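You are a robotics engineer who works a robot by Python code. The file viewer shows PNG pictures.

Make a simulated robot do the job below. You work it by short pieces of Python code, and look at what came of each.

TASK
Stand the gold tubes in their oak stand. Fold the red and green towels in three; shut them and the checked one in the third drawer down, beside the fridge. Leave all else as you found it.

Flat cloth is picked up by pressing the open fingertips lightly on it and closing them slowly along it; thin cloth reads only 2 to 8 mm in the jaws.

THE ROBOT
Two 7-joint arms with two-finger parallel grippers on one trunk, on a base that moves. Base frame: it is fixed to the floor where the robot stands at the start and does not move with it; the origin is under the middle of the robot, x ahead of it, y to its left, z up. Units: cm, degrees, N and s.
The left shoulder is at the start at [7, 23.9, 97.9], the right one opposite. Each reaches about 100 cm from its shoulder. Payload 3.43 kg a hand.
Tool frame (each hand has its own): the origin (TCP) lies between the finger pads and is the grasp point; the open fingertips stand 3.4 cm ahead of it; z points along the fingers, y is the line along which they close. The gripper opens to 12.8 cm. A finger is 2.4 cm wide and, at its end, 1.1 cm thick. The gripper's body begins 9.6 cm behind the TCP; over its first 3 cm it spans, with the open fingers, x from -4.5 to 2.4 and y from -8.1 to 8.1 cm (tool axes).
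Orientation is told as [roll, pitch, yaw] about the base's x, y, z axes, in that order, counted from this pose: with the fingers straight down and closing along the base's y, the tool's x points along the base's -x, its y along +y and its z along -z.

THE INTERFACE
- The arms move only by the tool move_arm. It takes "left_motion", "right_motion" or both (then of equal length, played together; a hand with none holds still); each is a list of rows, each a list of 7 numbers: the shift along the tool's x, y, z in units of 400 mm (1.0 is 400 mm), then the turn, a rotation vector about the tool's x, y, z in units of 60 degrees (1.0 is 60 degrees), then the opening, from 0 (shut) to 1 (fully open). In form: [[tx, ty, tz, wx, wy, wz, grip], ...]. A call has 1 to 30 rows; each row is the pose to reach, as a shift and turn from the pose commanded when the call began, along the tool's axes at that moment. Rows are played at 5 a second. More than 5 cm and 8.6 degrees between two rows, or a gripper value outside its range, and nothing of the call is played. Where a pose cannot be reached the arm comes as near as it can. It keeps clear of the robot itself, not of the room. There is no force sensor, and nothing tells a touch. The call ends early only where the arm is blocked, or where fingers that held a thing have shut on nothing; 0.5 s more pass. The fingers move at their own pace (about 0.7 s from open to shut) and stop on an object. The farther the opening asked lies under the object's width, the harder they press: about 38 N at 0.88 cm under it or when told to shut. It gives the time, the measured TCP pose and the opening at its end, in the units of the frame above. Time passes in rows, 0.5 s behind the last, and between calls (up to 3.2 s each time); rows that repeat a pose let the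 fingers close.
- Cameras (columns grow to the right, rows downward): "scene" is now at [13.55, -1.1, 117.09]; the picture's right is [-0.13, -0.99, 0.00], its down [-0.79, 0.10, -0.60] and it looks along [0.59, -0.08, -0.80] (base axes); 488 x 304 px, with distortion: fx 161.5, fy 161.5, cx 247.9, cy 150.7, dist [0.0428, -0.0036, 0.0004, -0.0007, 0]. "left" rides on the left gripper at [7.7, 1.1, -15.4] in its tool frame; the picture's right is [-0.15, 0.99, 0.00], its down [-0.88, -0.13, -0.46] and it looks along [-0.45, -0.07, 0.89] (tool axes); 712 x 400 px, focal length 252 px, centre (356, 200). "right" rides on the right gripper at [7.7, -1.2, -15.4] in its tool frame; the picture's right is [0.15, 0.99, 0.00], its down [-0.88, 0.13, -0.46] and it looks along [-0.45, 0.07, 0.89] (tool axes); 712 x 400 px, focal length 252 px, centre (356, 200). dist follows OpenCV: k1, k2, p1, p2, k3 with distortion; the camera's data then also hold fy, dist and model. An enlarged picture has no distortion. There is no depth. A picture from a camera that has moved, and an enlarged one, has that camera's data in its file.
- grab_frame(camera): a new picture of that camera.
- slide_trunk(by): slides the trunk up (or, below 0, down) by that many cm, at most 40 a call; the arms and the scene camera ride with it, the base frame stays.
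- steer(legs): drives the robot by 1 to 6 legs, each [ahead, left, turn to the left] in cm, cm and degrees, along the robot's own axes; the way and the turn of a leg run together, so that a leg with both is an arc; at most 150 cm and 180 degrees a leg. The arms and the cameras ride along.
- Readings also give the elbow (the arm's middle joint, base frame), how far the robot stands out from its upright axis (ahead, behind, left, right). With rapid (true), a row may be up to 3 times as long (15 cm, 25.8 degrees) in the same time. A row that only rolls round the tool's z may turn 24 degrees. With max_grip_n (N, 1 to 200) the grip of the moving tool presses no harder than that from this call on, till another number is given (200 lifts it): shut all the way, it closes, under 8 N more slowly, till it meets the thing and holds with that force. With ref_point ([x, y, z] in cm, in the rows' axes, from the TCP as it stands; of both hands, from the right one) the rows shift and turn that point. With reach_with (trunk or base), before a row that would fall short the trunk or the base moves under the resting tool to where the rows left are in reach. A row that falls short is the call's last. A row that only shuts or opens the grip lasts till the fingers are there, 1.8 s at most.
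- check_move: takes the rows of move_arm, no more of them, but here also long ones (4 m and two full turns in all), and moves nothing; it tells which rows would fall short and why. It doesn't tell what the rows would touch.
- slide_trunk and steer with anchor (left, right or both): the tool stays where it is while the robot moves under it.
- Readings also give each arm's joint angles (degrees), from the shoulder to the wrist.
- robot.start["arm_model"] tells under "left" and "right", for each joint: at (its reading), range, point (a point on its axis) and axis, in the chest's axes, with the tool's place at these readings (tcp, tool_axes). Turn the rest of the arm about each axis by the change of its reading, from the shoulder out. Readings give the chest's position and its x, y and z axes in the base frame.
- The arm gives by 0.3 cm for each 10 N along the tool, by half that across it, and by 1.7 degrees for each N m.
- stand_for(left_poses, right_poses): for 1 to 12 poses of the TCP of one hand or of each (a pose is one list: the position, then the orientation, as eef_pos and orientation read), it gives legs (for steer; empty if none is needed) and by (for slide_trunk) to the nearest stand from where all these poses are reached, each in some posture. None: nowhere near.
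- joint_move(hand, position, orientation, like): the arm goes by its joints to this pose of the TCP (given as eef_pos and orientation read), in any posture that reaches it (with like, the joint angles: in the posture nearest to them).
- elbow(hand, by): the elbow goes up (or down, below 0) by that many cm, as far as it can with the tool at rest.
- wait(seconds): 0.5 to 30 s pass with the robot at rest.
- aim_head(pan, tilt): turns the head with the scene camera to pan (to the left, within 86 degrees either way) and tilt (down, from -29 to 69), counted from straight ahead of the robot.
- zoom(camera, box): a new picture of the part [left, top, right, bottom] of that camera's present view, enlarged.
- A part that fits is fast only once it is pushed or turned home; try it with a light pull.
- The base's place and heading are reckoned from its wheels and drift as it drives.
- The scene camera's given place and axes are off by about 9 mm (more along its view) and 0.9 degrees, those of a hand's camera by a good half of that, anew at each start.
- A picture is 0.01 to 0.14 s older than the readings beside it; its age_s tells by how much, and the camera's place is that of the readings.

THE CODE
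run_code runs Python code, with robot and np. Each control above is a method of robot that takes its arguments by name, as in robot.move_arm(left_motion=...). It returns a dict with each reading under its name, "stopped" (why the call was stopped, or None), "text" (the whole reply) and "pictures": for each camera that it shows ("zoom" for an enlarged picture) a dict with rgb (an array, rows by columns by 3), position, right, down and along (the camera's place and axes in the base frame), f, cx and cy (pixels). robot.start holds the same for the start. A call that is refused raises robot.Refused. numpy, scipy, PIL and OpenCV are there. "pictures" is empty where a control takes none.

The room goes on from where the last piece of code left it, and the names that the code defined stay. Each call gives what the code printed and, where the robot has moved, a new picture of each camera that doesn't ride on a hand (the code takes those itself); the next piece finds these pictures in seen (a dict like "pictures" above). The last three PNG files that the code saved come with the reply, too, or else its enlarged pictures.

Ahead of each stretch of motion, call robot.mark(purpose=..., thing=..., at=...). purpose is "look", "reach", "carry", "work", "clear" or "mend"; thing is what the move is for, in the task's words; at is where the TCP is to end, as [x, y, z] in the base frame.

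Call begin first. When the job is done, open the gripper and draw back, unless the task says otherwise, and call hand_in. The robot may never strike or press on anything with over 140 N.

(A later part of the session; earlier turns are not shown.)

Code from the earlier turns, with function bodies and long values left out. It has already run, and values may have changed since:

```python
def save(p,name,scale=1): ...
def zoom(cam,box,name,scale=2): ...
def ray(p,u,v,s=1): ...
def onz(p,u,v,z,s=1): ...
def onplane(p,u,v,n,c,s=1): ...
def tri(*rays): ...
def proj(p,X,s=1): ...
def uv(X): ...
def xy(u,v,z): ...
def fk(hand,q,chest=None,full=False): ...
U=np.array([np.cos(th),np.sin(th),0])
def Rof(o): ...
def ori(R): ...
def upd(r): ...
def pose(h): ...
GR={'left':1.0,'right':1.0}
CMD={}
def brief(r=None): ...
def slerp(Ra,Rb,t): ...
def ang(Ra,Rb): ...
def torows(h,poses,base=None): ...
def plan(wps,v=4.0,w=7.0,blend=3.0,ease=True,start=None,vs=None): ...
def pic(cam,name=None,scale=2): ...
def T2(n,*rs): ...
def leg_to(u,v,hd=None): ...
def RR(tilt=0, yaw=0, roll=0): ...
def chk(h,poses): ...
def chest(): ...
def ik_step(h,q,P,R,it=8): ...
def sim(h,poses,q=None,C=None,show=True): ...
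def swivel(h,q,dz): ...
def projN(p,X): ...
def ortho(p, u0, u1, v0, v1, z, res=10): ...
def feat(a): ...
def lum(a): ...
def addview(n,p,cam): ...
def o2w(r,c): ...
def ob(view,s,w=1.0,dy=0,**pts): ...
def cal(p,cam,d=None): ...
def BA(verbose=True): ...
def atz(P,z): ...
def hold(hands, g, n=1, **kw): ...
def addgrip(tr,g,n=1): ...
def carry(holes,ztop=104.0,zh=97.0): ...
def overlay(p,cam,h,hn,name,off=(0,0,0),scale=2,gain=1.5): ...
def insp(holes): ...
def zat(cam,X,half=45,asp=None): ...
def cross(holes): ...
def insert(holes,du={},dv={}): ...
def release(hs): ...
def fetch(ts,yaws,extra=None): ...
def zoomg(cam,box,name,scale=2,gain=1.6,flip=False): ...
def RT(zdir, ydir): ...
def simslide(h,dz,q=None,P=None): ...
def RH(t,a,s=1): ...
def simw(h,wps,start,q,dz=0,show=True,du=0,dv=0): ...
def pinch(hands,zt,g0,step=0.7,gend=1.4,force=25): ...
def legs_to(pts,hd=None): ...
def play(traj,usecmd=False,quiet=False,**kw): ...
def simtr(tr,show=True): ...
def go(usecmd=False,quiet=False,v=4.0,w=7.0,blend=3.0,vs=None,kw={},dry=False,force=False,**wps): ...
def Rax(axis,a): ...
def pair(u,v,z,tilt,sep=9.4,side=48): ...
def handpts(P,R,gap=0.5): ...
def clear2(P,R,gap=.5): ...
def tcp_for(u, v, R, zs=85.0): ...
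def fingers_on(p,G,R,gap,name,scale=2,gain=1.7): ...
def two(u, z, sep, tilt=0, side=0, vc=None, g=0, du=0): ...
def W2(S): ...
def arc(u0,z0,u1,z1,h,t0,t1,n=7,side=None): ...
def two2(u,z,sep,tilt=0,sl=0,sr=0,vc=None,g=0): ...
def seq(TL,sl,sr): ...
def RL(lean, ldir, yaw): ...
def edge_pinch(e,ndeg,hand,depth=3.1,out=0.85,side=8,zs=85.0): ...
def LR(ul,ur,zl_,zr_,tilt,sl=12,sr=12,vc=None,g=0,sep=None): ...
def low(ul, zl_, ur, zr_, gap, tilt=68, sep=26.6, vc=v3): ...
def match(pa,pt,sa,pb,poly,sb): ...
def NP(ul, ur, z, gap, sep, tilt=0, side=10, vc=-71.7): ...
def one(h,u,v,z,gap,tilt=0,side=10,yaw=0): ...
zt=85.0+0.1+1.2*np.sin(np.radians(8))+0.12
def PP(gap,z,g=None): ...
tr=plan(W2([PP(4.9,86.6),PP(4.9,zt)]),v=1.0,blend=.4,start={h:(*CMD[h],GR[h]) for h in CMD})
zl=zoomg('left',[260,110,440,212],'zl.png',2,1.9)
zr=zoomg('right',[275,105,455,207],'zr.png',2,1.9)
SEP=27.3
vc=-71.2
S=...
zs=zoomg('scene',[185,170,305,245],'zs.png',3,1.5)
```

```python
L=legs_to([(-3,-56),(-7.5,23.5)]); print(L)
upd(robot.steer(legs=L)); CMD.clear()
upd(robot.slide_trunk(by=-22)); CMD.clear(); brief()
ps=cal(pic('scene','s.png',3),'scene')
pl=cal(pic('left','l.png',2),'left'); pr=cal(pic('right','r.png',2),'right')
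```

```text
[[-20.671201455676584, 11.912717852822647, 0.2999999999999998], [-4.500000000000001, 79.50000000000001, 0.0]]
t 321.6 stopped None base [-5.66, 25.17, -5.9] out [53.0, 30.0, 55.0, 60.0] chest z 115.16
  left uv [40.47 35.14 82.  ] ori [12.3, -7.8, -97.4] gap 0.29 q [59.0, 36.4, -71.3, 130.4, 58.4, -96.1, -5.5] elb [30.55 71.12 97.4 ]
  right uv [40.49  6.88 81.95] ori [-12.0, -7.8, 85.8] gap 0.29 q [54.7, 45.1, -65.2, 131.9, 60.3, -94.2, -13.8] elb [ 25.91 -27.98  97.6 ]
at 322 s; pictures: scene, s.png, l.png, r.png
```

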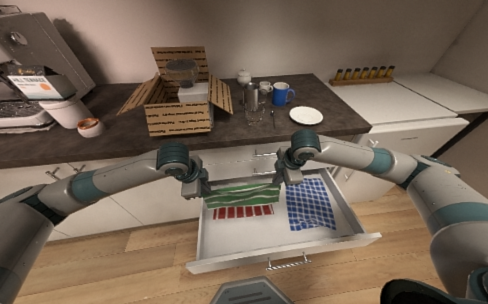

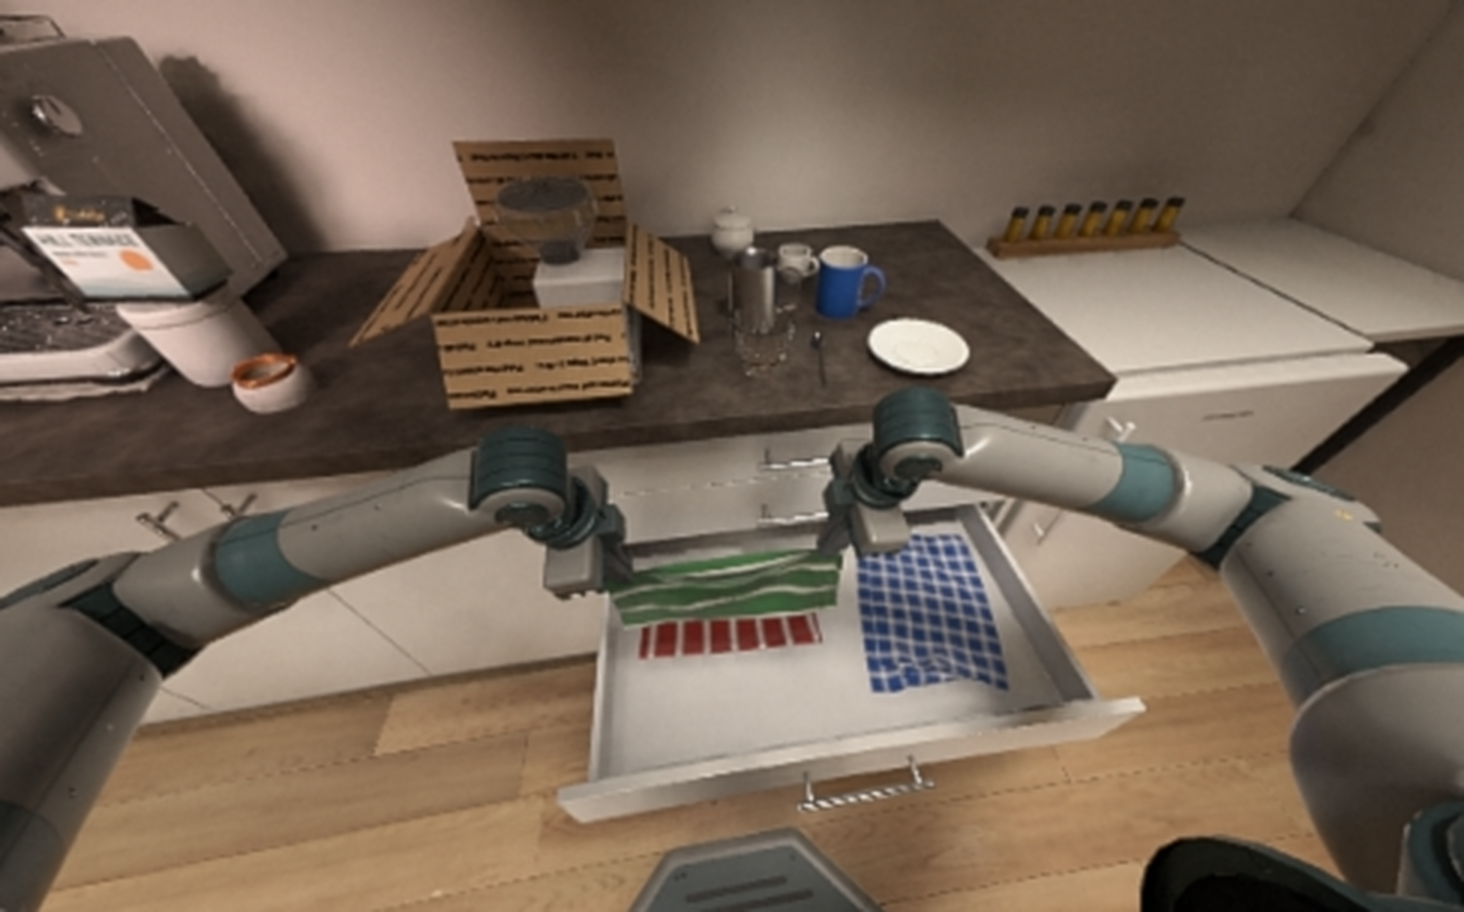

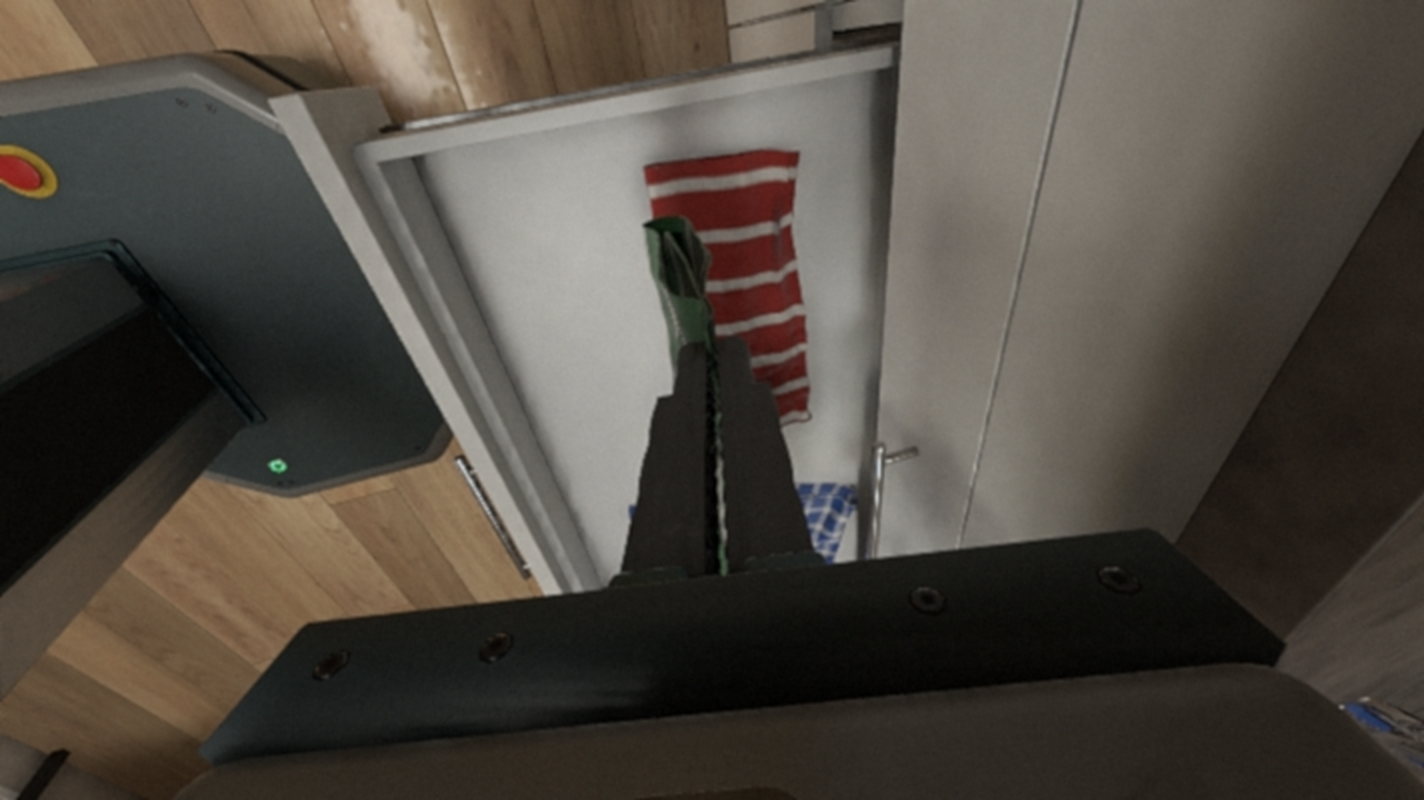

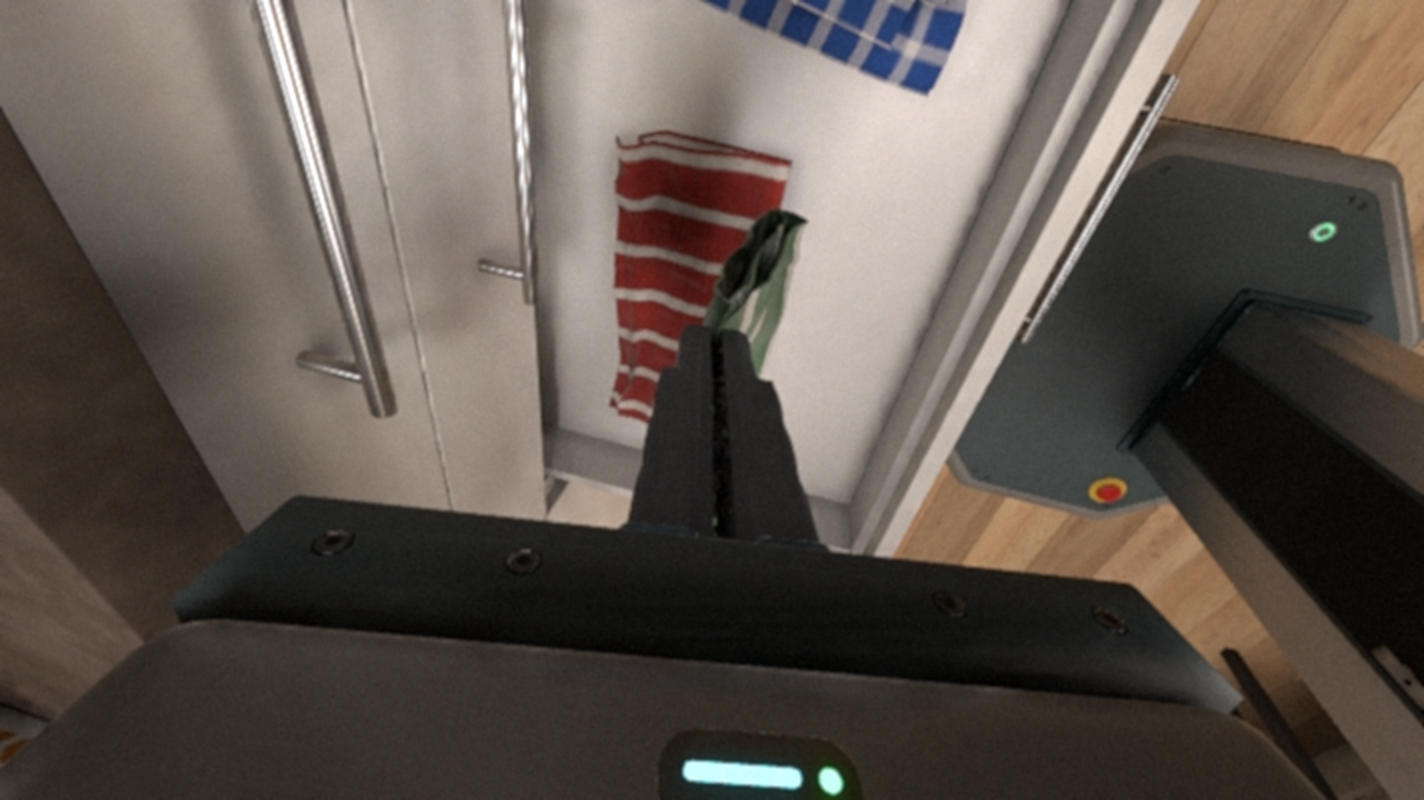

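```python
T2('h2 left end',ray(pl,880,447,2),ray(pr,529,303,2))
T2('h3 left end',ray(pl,459,457,2),ray(pr,1025,342,2))
T2('h3 right end',ray(pl,527,577,2),ray(pr,1171,75,2))
print('floor corner',uv(onz(pl,413,157,47.4,2)),uv(onz(pr,848,503,47.4,2)),uv(onz(pr,1040,60,47.4,2)))
print('red near',uv(onz(pl,643,166,48,2)),uv(onz(pr,792,162,48,2)))
T2('bottom L',ray(pl,643,226,2),ray(ps,623,628,3)); T2('bottom R',ray(pr,807,222,2),ray(ps,837,605,3))
vd=20.3
S=[two2(33,67.5,SEP,4,8,8,vd),two2(28,62.2,SEP,0,8,8,vd),two2(28.8,59.3,SEP,-2,8,8,vd),two2(32.3,56.3,SEP,-7,8,8,vd),two2(36.6,52.6,SEP,-13,8,8,vd),two2(39.4,49.6,SEP,-18,8,8,vd)]
print([clear2(*s[1][:2])['handle'] for s in S])
go(**W2(S),vs=[3,2.5,1.5,2,2,1.5],dry=True);
```

```text
h2 left end uv [56.7  14.36 65.48] [0.04, 0.04]
h3 left end uv [17.8  14.58 50.95] [0.18, 0.18]
h3 right end uv [17.95 -5.42 51.03] [0.04, 0.04]
floor corner [25.   41.23 47.4 ] [25.24 41.69 47.4 ] [25.16 -5.23 47.4 ]
red near [42.75 37.39 48.  ] [41.28  4.54 48.  ]
bottom L uv [40.49 37.03 65.2 ] [0.03, 0.03]
bottom R uv [38.73  4.6  66.58] [0.04, 0.04]
[np.float64(22.4), np.float64(23.4), np.float64(21.2), np.float64(15.9), np.float64(9.5), np.float64(4.5)]
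sim left min [ 41.  24. -82.  77.  47. -95. -38.] max [ 58.  37. -72. 130.  71. -77.  -4.] elb min [23. 62. 87.] max [30. 71. 97.] err 0.0 
sim right min [ 36.  31. -75.  79.  49. -93. -45.] max [ 53.  48. -66. 132.  71. -78. -14.] elb min [ 18. -29.  87.] max [ 25. -19.  97.] err 0.0
at 322 s; pictures: none, as the robot has not moved
```

```python
vd=20.8
S=[LR(33,33,67.5,67,4,8,8,vd),LR(27.0,27.8,62.4,61.4,0,8,8,vd),LR(27.8,28.4,59.6,58.6,-2,8,8,vd),LR(31.8,31.8,56.4,55.8,-7,8,8,vd),LR(36.3,35.8,52.6,52.3,-13,8,8,vd),LR(39.1,38.2,49.6,49.6,-18,8,8,vd)]
go(**W2(S),vs=[3,2.3,1.3,2,2,1.5])
pl=cal(pic('left','l.png',2),'left'); pr=cal(pic('right','r.png',2),'right')
zs=zoomg('scene',[185,195,295,265],'zs.png',3,1.4)
```

```text
t 326.9 stopped None base [-5.67, 25.17, -5.9] out [62.0, 30.0, 47.0, 52.0] chest z 115.16
  left uv [40.16 34.88 52.72] ori [-17.9, -7.6, -93.7] gap 0.29 q [44.0, 24.7, -78.9, 79.2, 69.8, -77.5, -37.5] elb [27.25 63.14 86.7 ]
  right uv [39.28  6.66 52.67] ori [18.1, -7.5, 81.8] gap 0.29 q [40.8, 31.6, -74.4, 82.4, 69.3, -78.9, -42.6] elb [ 24.33 -19.5   86.9 ]
at 327 s; pictures: scene, l.png, r.png, zs.png
```

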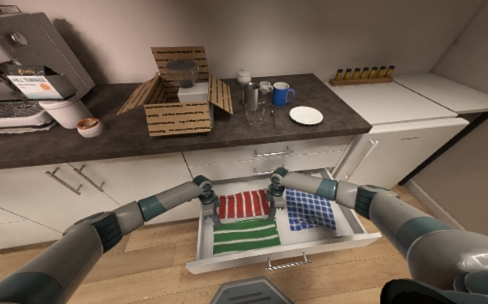

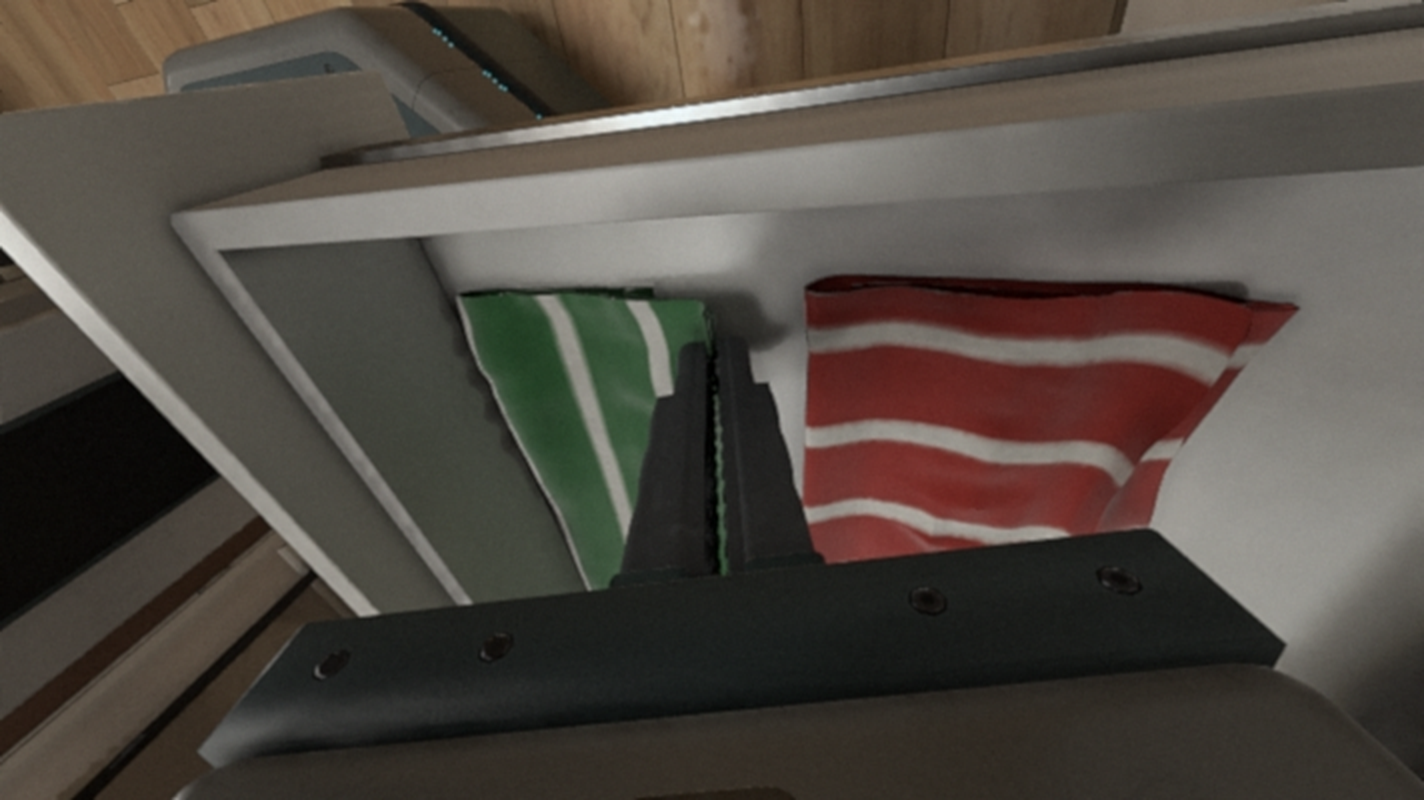

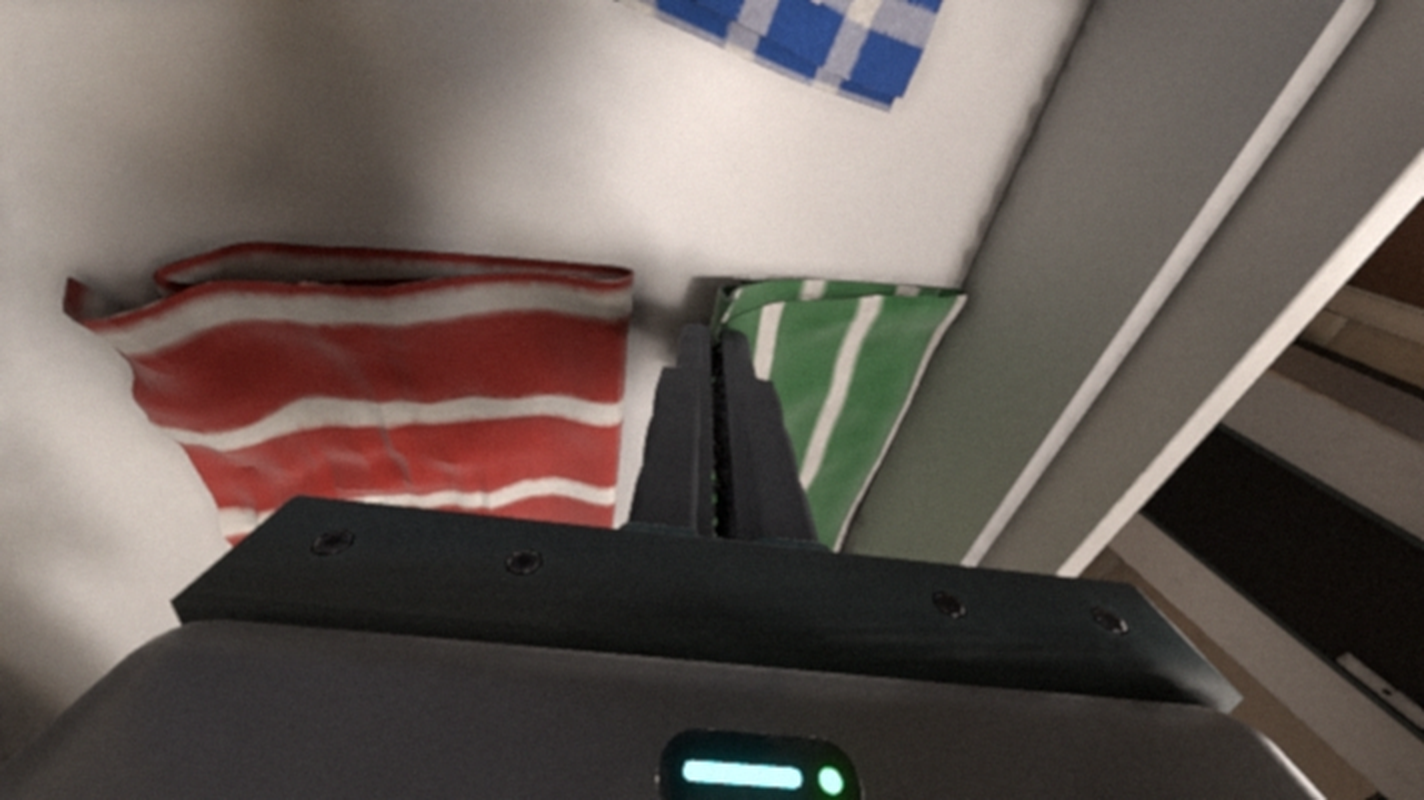

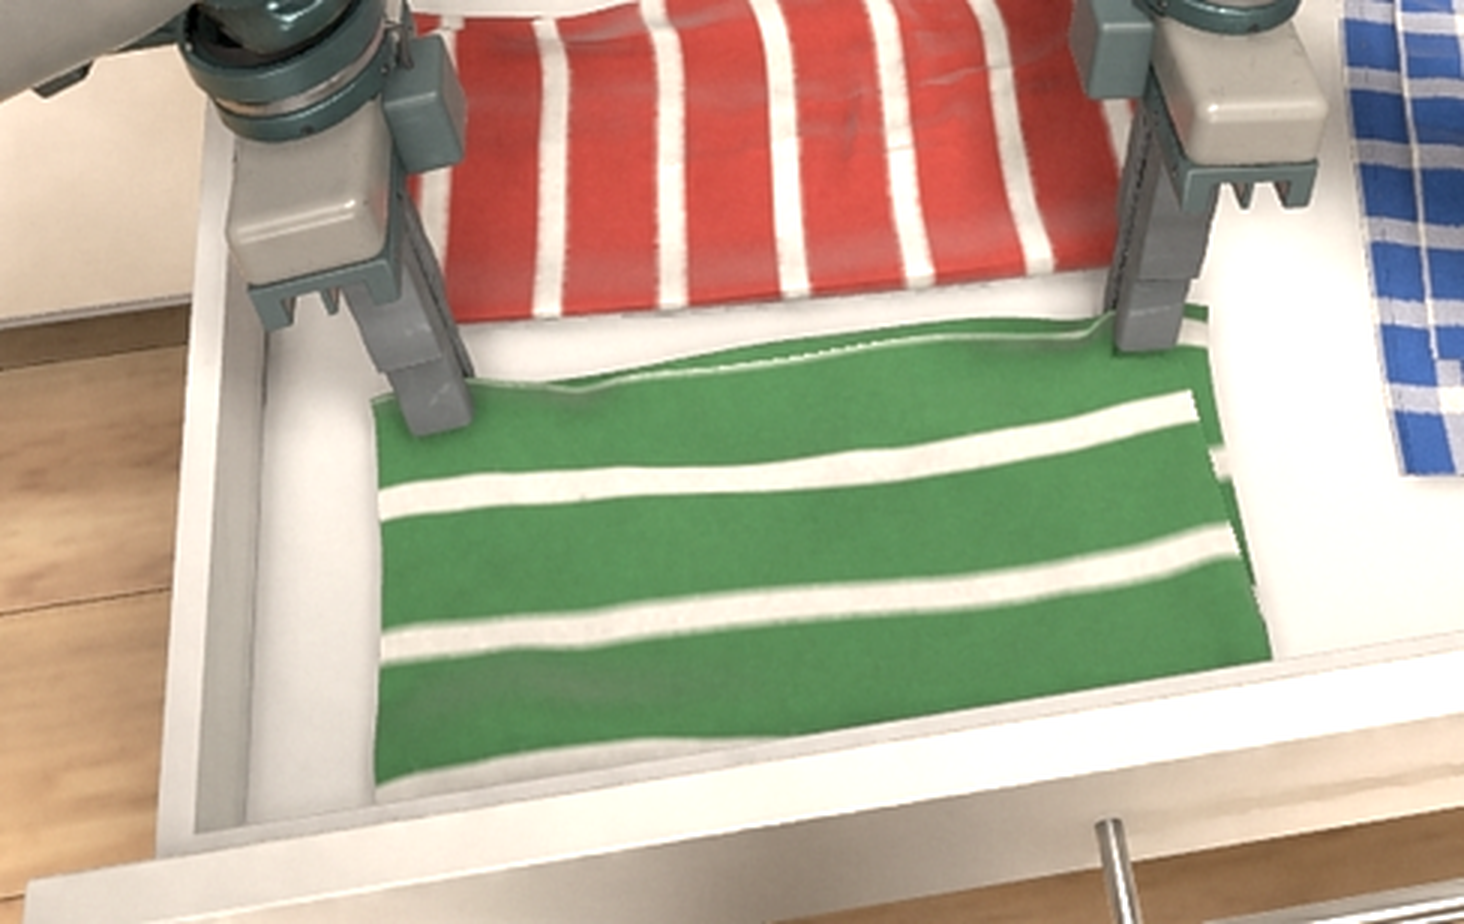

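```python
robot.mark(purpose='clear',thing='green towel in the drawer',at=[float(x) for x in xy(39,7,56)])
S=[LR(39.7,39.0,48.7,48.7,-20,8,8,vd),LR(40.9,40.2,49.2,49.2,-18,8,8,vd,2.2/12.8),LR(41,40.3,52.5,52.5,-10,8,8,vd,3.2/12.8)]
print([clear2(*s[1][:2],gap=s[1][2]*12.8) for s in S])
go(**W2(S),vs=[.7,.6,1.8],blend=.3,usecmd=True)
pl=cal(pic('left','l.png',2),'left'); pr=cal(pic('right','r.png',2),'right')
zs=zoomg('scene',[185,195,295,265],'zs.png',3,1.4)
```

```text
[{'handle': np.float64(4.4), 'front': np.float64(8.5), 'floor': np.float64(0.8), 'vmin': np.float64(-5.4)}, {'handle': np.float64(3.7), 'front': np.float64(7.9), 'floor': np.float64(1.0), 'vmin': np.float64(-5.4)}, {'handle': np.float64(6.7), 'front': np.float64(10.1), 'floor': np.float64(4.5), 'vmin': np.float64(-5.4)}]
t 328.9 stopped None base [-5.66, 25.17, -5.9] out [60.0, 30.0, 49.0, 54.0] chest z 115.16
  left uv [41.61 34.93 55.73] ori [-10.3, -7.7, -94.7] gap 3.24 q [45.1, 27.7, -78.6, 88.0, 63.7, -76.6, -31.8] elb [27.24 65.25 87.8 ]
  right uv [40.9  6.6 55.8] ori [9.9, -8.1, 82.9] gap 3.26 q [41.4, 35.1, -73.6, 91.5, 63.6, -77.0, -37.6] elb [ 23.76 -21.77  88.2 ]
at 329 s; pictures: scene, l.png, r.png, zs.png
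```

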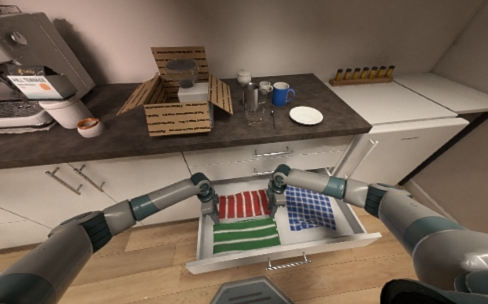

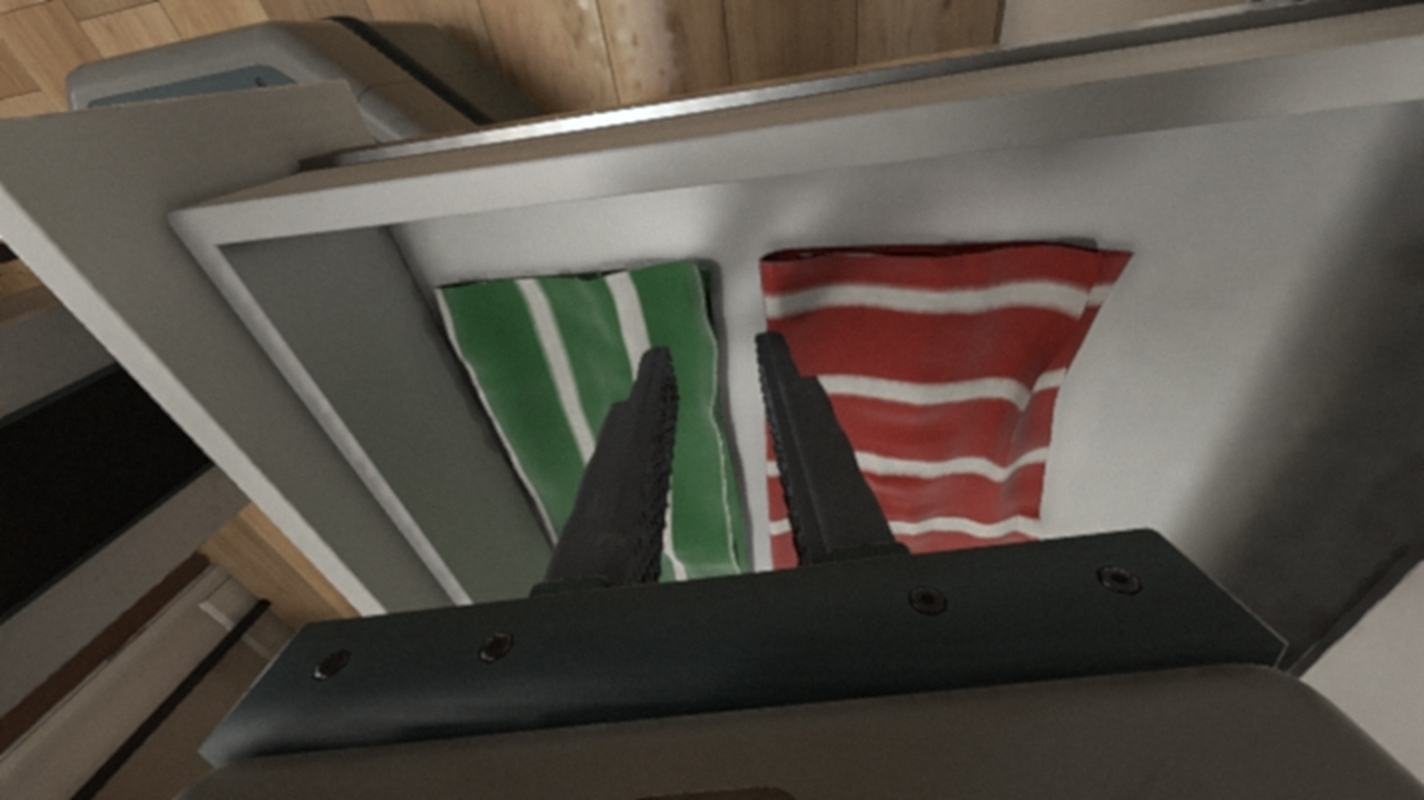

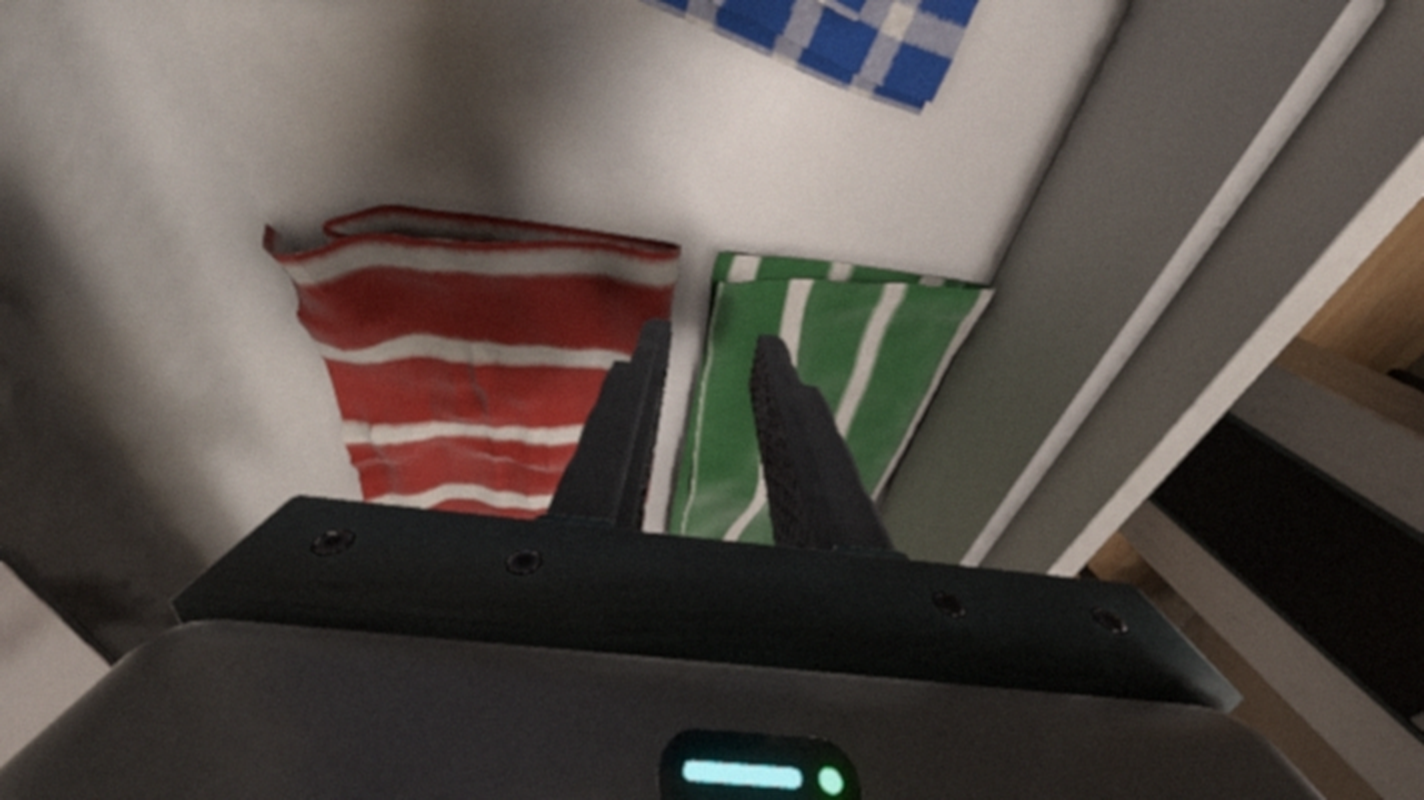

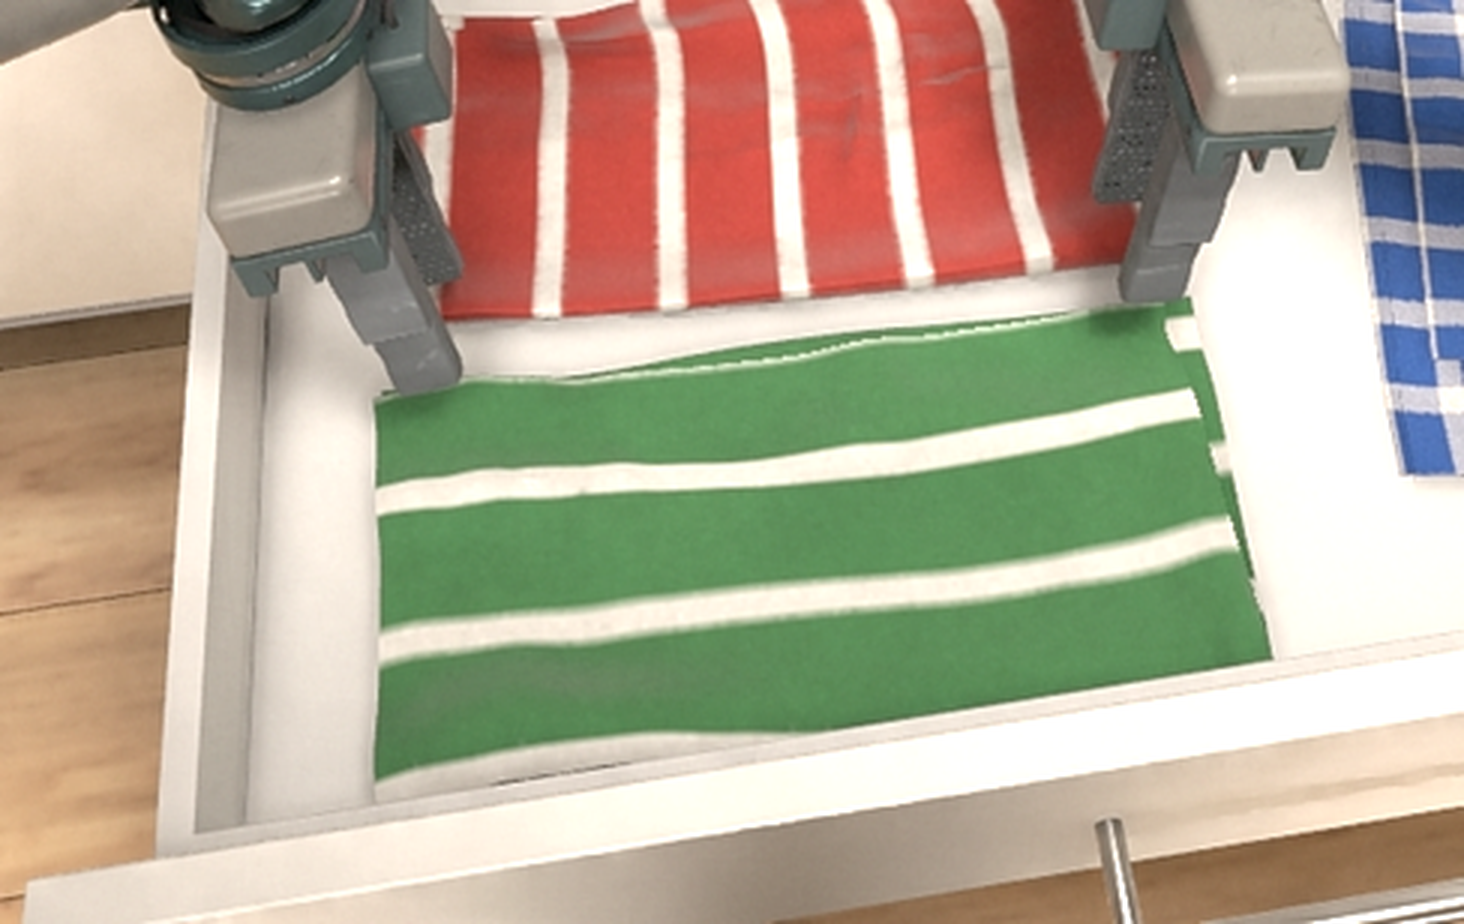

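```python
zl=zoomg('left',[205,105,400,215],'zl.png',2,2.3)
zr=zoomg('right',[330,105,510,206],'zr.png',2,2.2)
zl2=zoomg('left',[470,105,600,270],'zl2.png',2,2.2)
for n,p,pts in[('green L',pl,[(435,288),(712,262)]),('green R',pr,[(993,289),(717,252)]),('red L',pl,[(761,260),(1133,253),(1098,250)]),('red R',pr,[(680,247),(325,226),(266,227)])]:
    print(n,[uv(onz(p,*q,47.8,2))[:2].round(1).tolist() for q in pts])
```

```text
green L [[26.3, 37.1], [40.6, 37.1]]
green R [[24.9, 5.2], [39.7, 4.6]]
red L [[42.8, 37.0], [57.3, 36.0], [56.0, 36.2]]
red R [[41.4, 4.5], [55.3, 5.0], [57.3, 5.2]]
at 329 s; pictures: zl.png, zr.png, zl2.png
```

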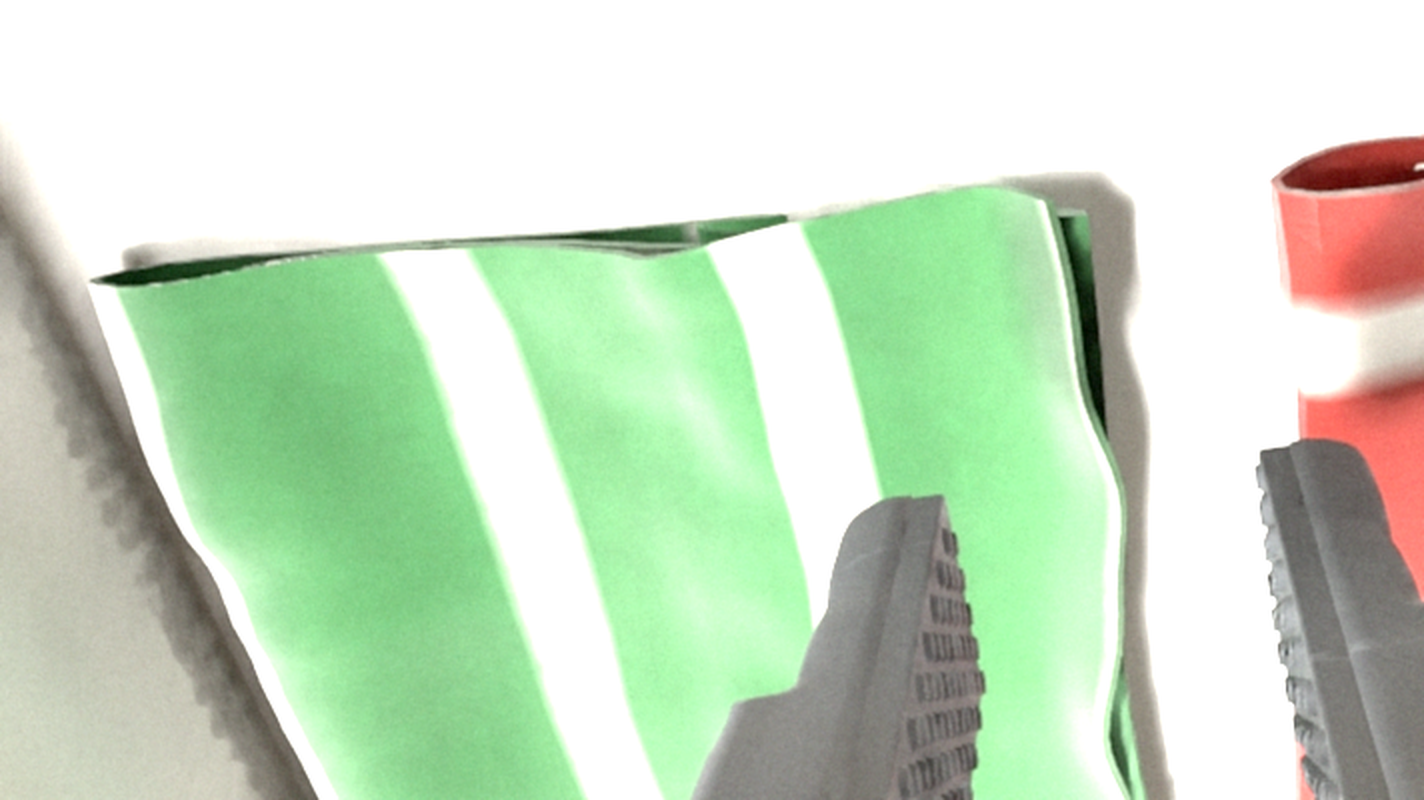

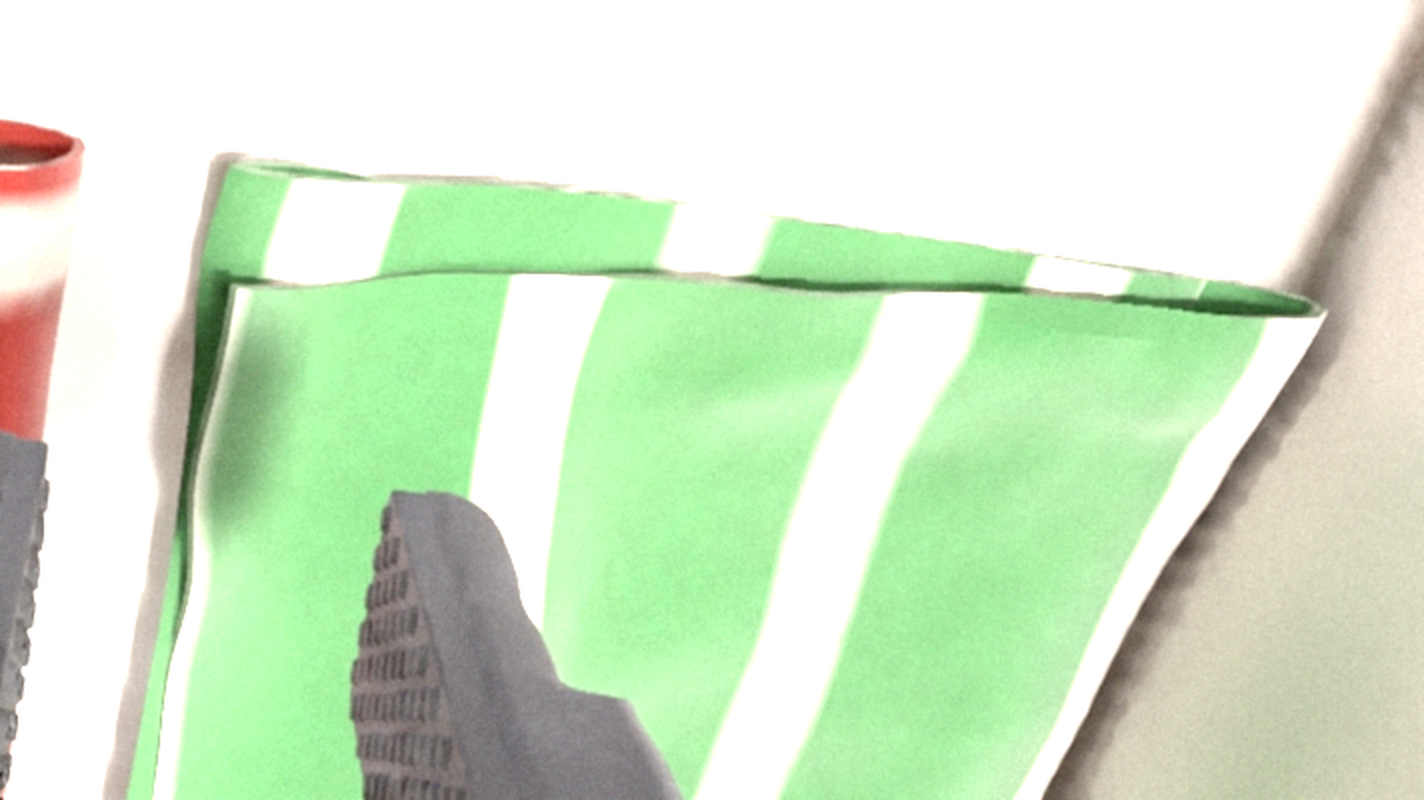

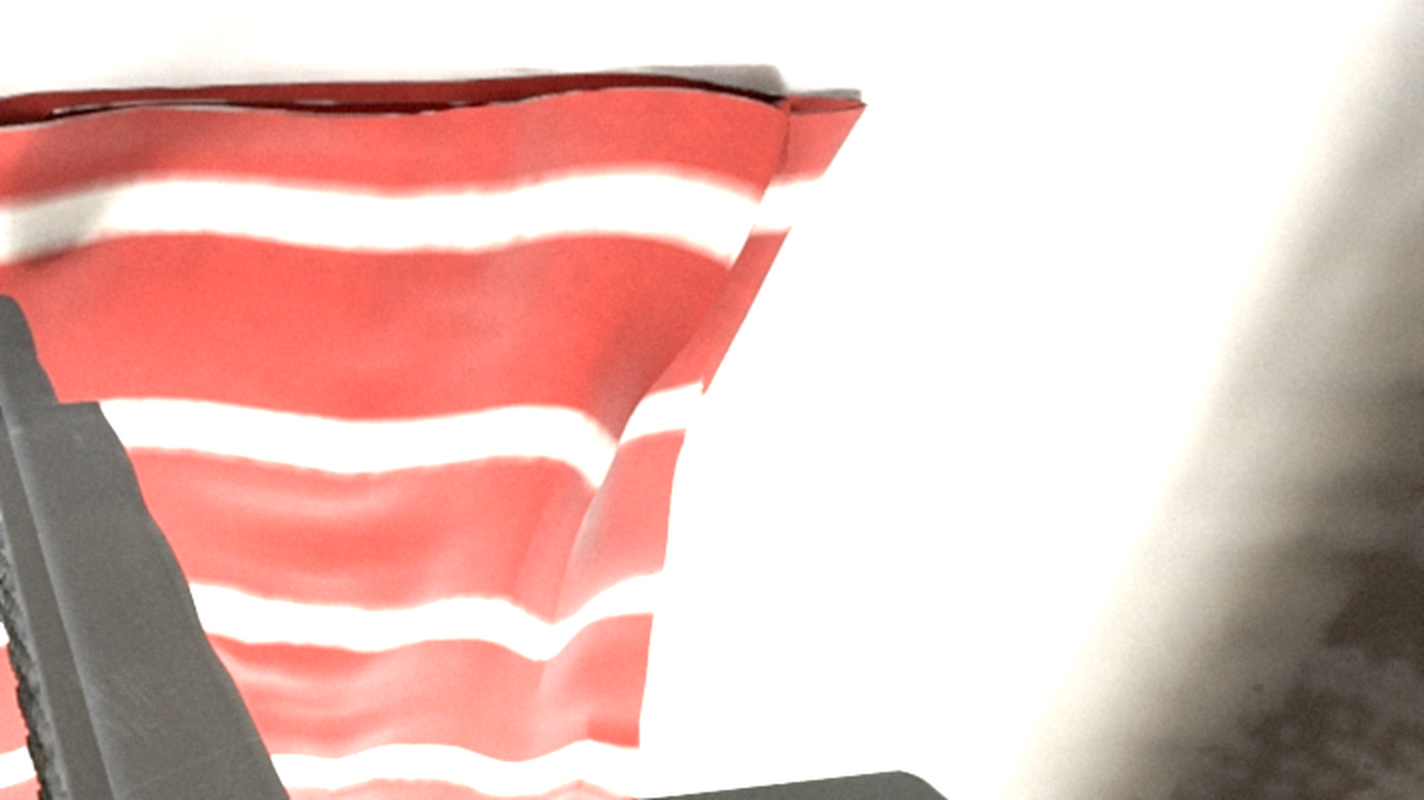

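```python
zs=zoomg('scene',[270,168,350,240],'zs.png',3,1.4)
gq=.25
Rr=RH(60,0); print(uv(Rr[:,0]),uv(Rr[:,1]),uv(Rr[:,2])); Rr2=RH(60,0,-1); print(uv(Rr2[:,0]),uv(Rr2[:,1]))
print([uv(pose('right')[1][:,i]).round(2) for i in range(3)])
```

```text
[0. 1. 0.] [0.5  0.   0.87] [ 0.87 -0.   -0.5 ]
[-0. -1.  0.] [-0.5  -0.   -0.87]
[array([-0.02, -0.99, -0.14]), array([-0.99, -0.  ,  0.17]), array([-0.17,  0.14, -0.98])]
at 329 s; pictures: zs.png
```

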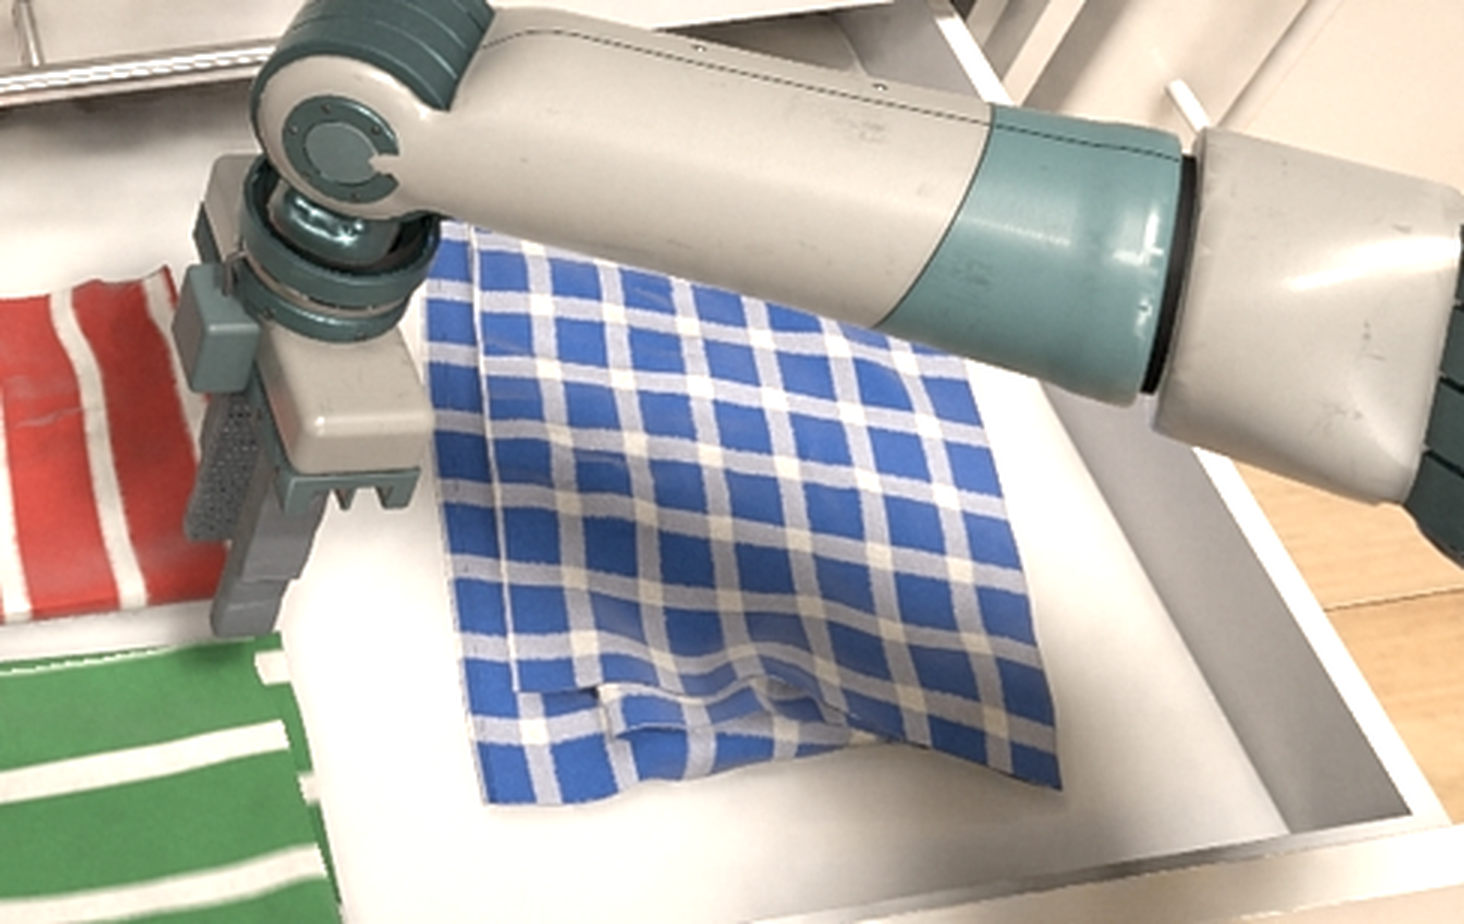

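```python
Rh=RH(60,10,-1); bar=xy(17.87,4.5,51.0); print(uv(Rh[:,2]))
Gh=bar-Rh[:,2]*1.6
Wr=[one('right',36,6.5,64,3.2,0,8),one('right',21,5,65,3.2,30,9),(Gh-Rh[:,2]*7+[0,0,2.5],Rh,.25),(Gh-Rh[:,2]*4.2,Rh,.25)]
Wl=[one('left',39,35,64,5,0,8),one('left',37,36,71,9,6,8),one('left',36.5,37,73,12.8,8,8),one('left',36.5,37,73,12.8,8,8)]
robot.mark(purpose='reach',thing='handle of the third drawer',at=[float(x) for x in Gh])
tr=go(left=Wl,right=Wr,usecmd=True,vs=[3,4,3.5,2],dry=True)
# clearance of the right fingers to the drawer's front panel and handle
def dfront(P,R,g):
    gap=g*12.8; X=np.array([uv(P+R@np.array([x,y,z])) for x in(-1.2,1.2) for y in(-gap/2-1.3,gap/2+1.3) for z in(3.4,0,-4,-9)]+[uv(P+R@np.array([x,y,z])) for x in(-2.4,2.4) for y in(-7.2,7.2) for z in(-9.6,-15)])
    return round(float(np.hypot(np.clip(21.7-X[:,0],0,99)+np.clip(X[:,0]-25.1,0,99),np.clip(X[:,2]-58.3,0,99)).min()),1)
print([dfront(*p) for p in tr['right']])
r=robot.check_move(left_motion=torows('left',tr['left'],CMD['left']),right_motion=torows('right',tr['right'],CMD['right'])); print(r['text'][:400])
go(right=Wr+[(Gh,Rh,.25),(Gh+U*39,Rh,0)],usecmd=True,dry=True);
```

```text
[ 0.85  0.17 -0.49]
sim left min [ 45.  29. -78.  91.  55. -92. -30.] max [ 53.  41. -75. 132.  63. -77.  -7.] elb min [27. 66. 88.] max [27. 74. 95.] err 0.0 
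sim right min [ -7.  36. -93.  94. -74. -83. -36.] max [ 42.  55. -72. 144.  63. -72.  27.] elb min [ -5. -33.  84.] max [ 24. -22.  92.] err 2.8 BAD
[11.8, 10.9, 9.9, 9.5, 8.8, 7.0, 5.3, 5.1, 5.3, 5.4, 5.2, 4.5, 5.2, 5.9, 5.5, 4.6, 4.2]
right hand would fall short: row 9, 10, 11 (row 9: joint 4 at its end (1 is at the shoulder); short by 3.7 cm and 7.0 degrees; another posture of the arm reaches the last pose; with reach_with the robot looks for a place from which the rows are in reach)
sim right min [ -7.  34. -93.  79. -74. -83. -35.] max [ 42.  56. -72. 144.  62. -38.  28.] elb min [ -5. -33.  83.] max [ 24. -21.  92.] err 2.82 BAD
at 329 s; pictures: scene
```

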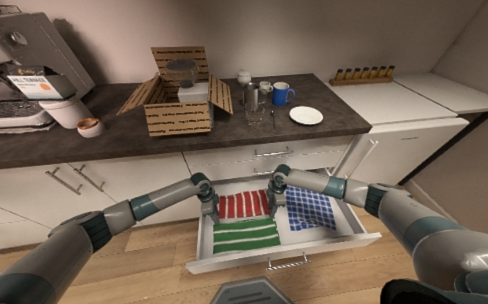

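```python
Wr=[one('right',38,6.5,61.5,3.2,12,8),one('right',30.5,5.5,63.6,3.2,42,9),one('right',19.5,4.8,63.6,3.2,62,9),(Gh-Rh[:,2]*6+[0,0,2],Rh,.25),(Gh-Rh[:,2]*4.2,Rh,.25)]
Wl=[one('left',40,35,60,5,-3,8),one('left',38.5,35.5,67,8,3,8),one('left',37.5,36,71,11,6,8),one('left',37,36.5,72.5,12.8,8,8),one('left',37,36.5,72.5,12.8,8,8)]
tr=go(left=Wl,right=Wr,usecmd=True,vs=[3,4,4,3.5,2],dry=True)
print([dfront(*p) for p in tr['right']])
r=robot.check_move(left_motion=torows('left',tr['left'],CMD['left']),right_motion=torows('right',tr['right'],CMD['right'])); print(r['text'][:400])
go(right=Wr+[(Gh,Rh,.25),(Gh+U*39,Rh,0)],usecmd=True,dry=True);
```

```text
sim left min [ 45.  29. -78.  91.  55. -91. -30.] max [ 52.  40. -75. 131.  63. -77.  -7.] elb min [27. 66. 88.] max [27. 73. 95.] err 0.0 
sim right min [ -9.  37. -90.  96. -75. -77. -34.] max [ 41.  53. -74. 138.  61. -70.  27.] elb min [ -6. -32.  84.] max [ 23. -23.  90.] err 0.0 
[12.0, 11.3, 10.7, 10.0, 8.9, 7.5, 6.2, 5.0, 3.4, 2.9, 3.1, 4.3, 4.7, 4.9, 5.2, 4.6, 4.2]
every row is in reach
sim right min [ -9.  34. -90.  79. -74. -77. -34.] max [ 41.  53. -74. 138.  60. -37.  27.] elb min [ -6. -32.  82.] max [ 23. -21.  90.] err 0.0
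at 329 s; pictures: scene
```

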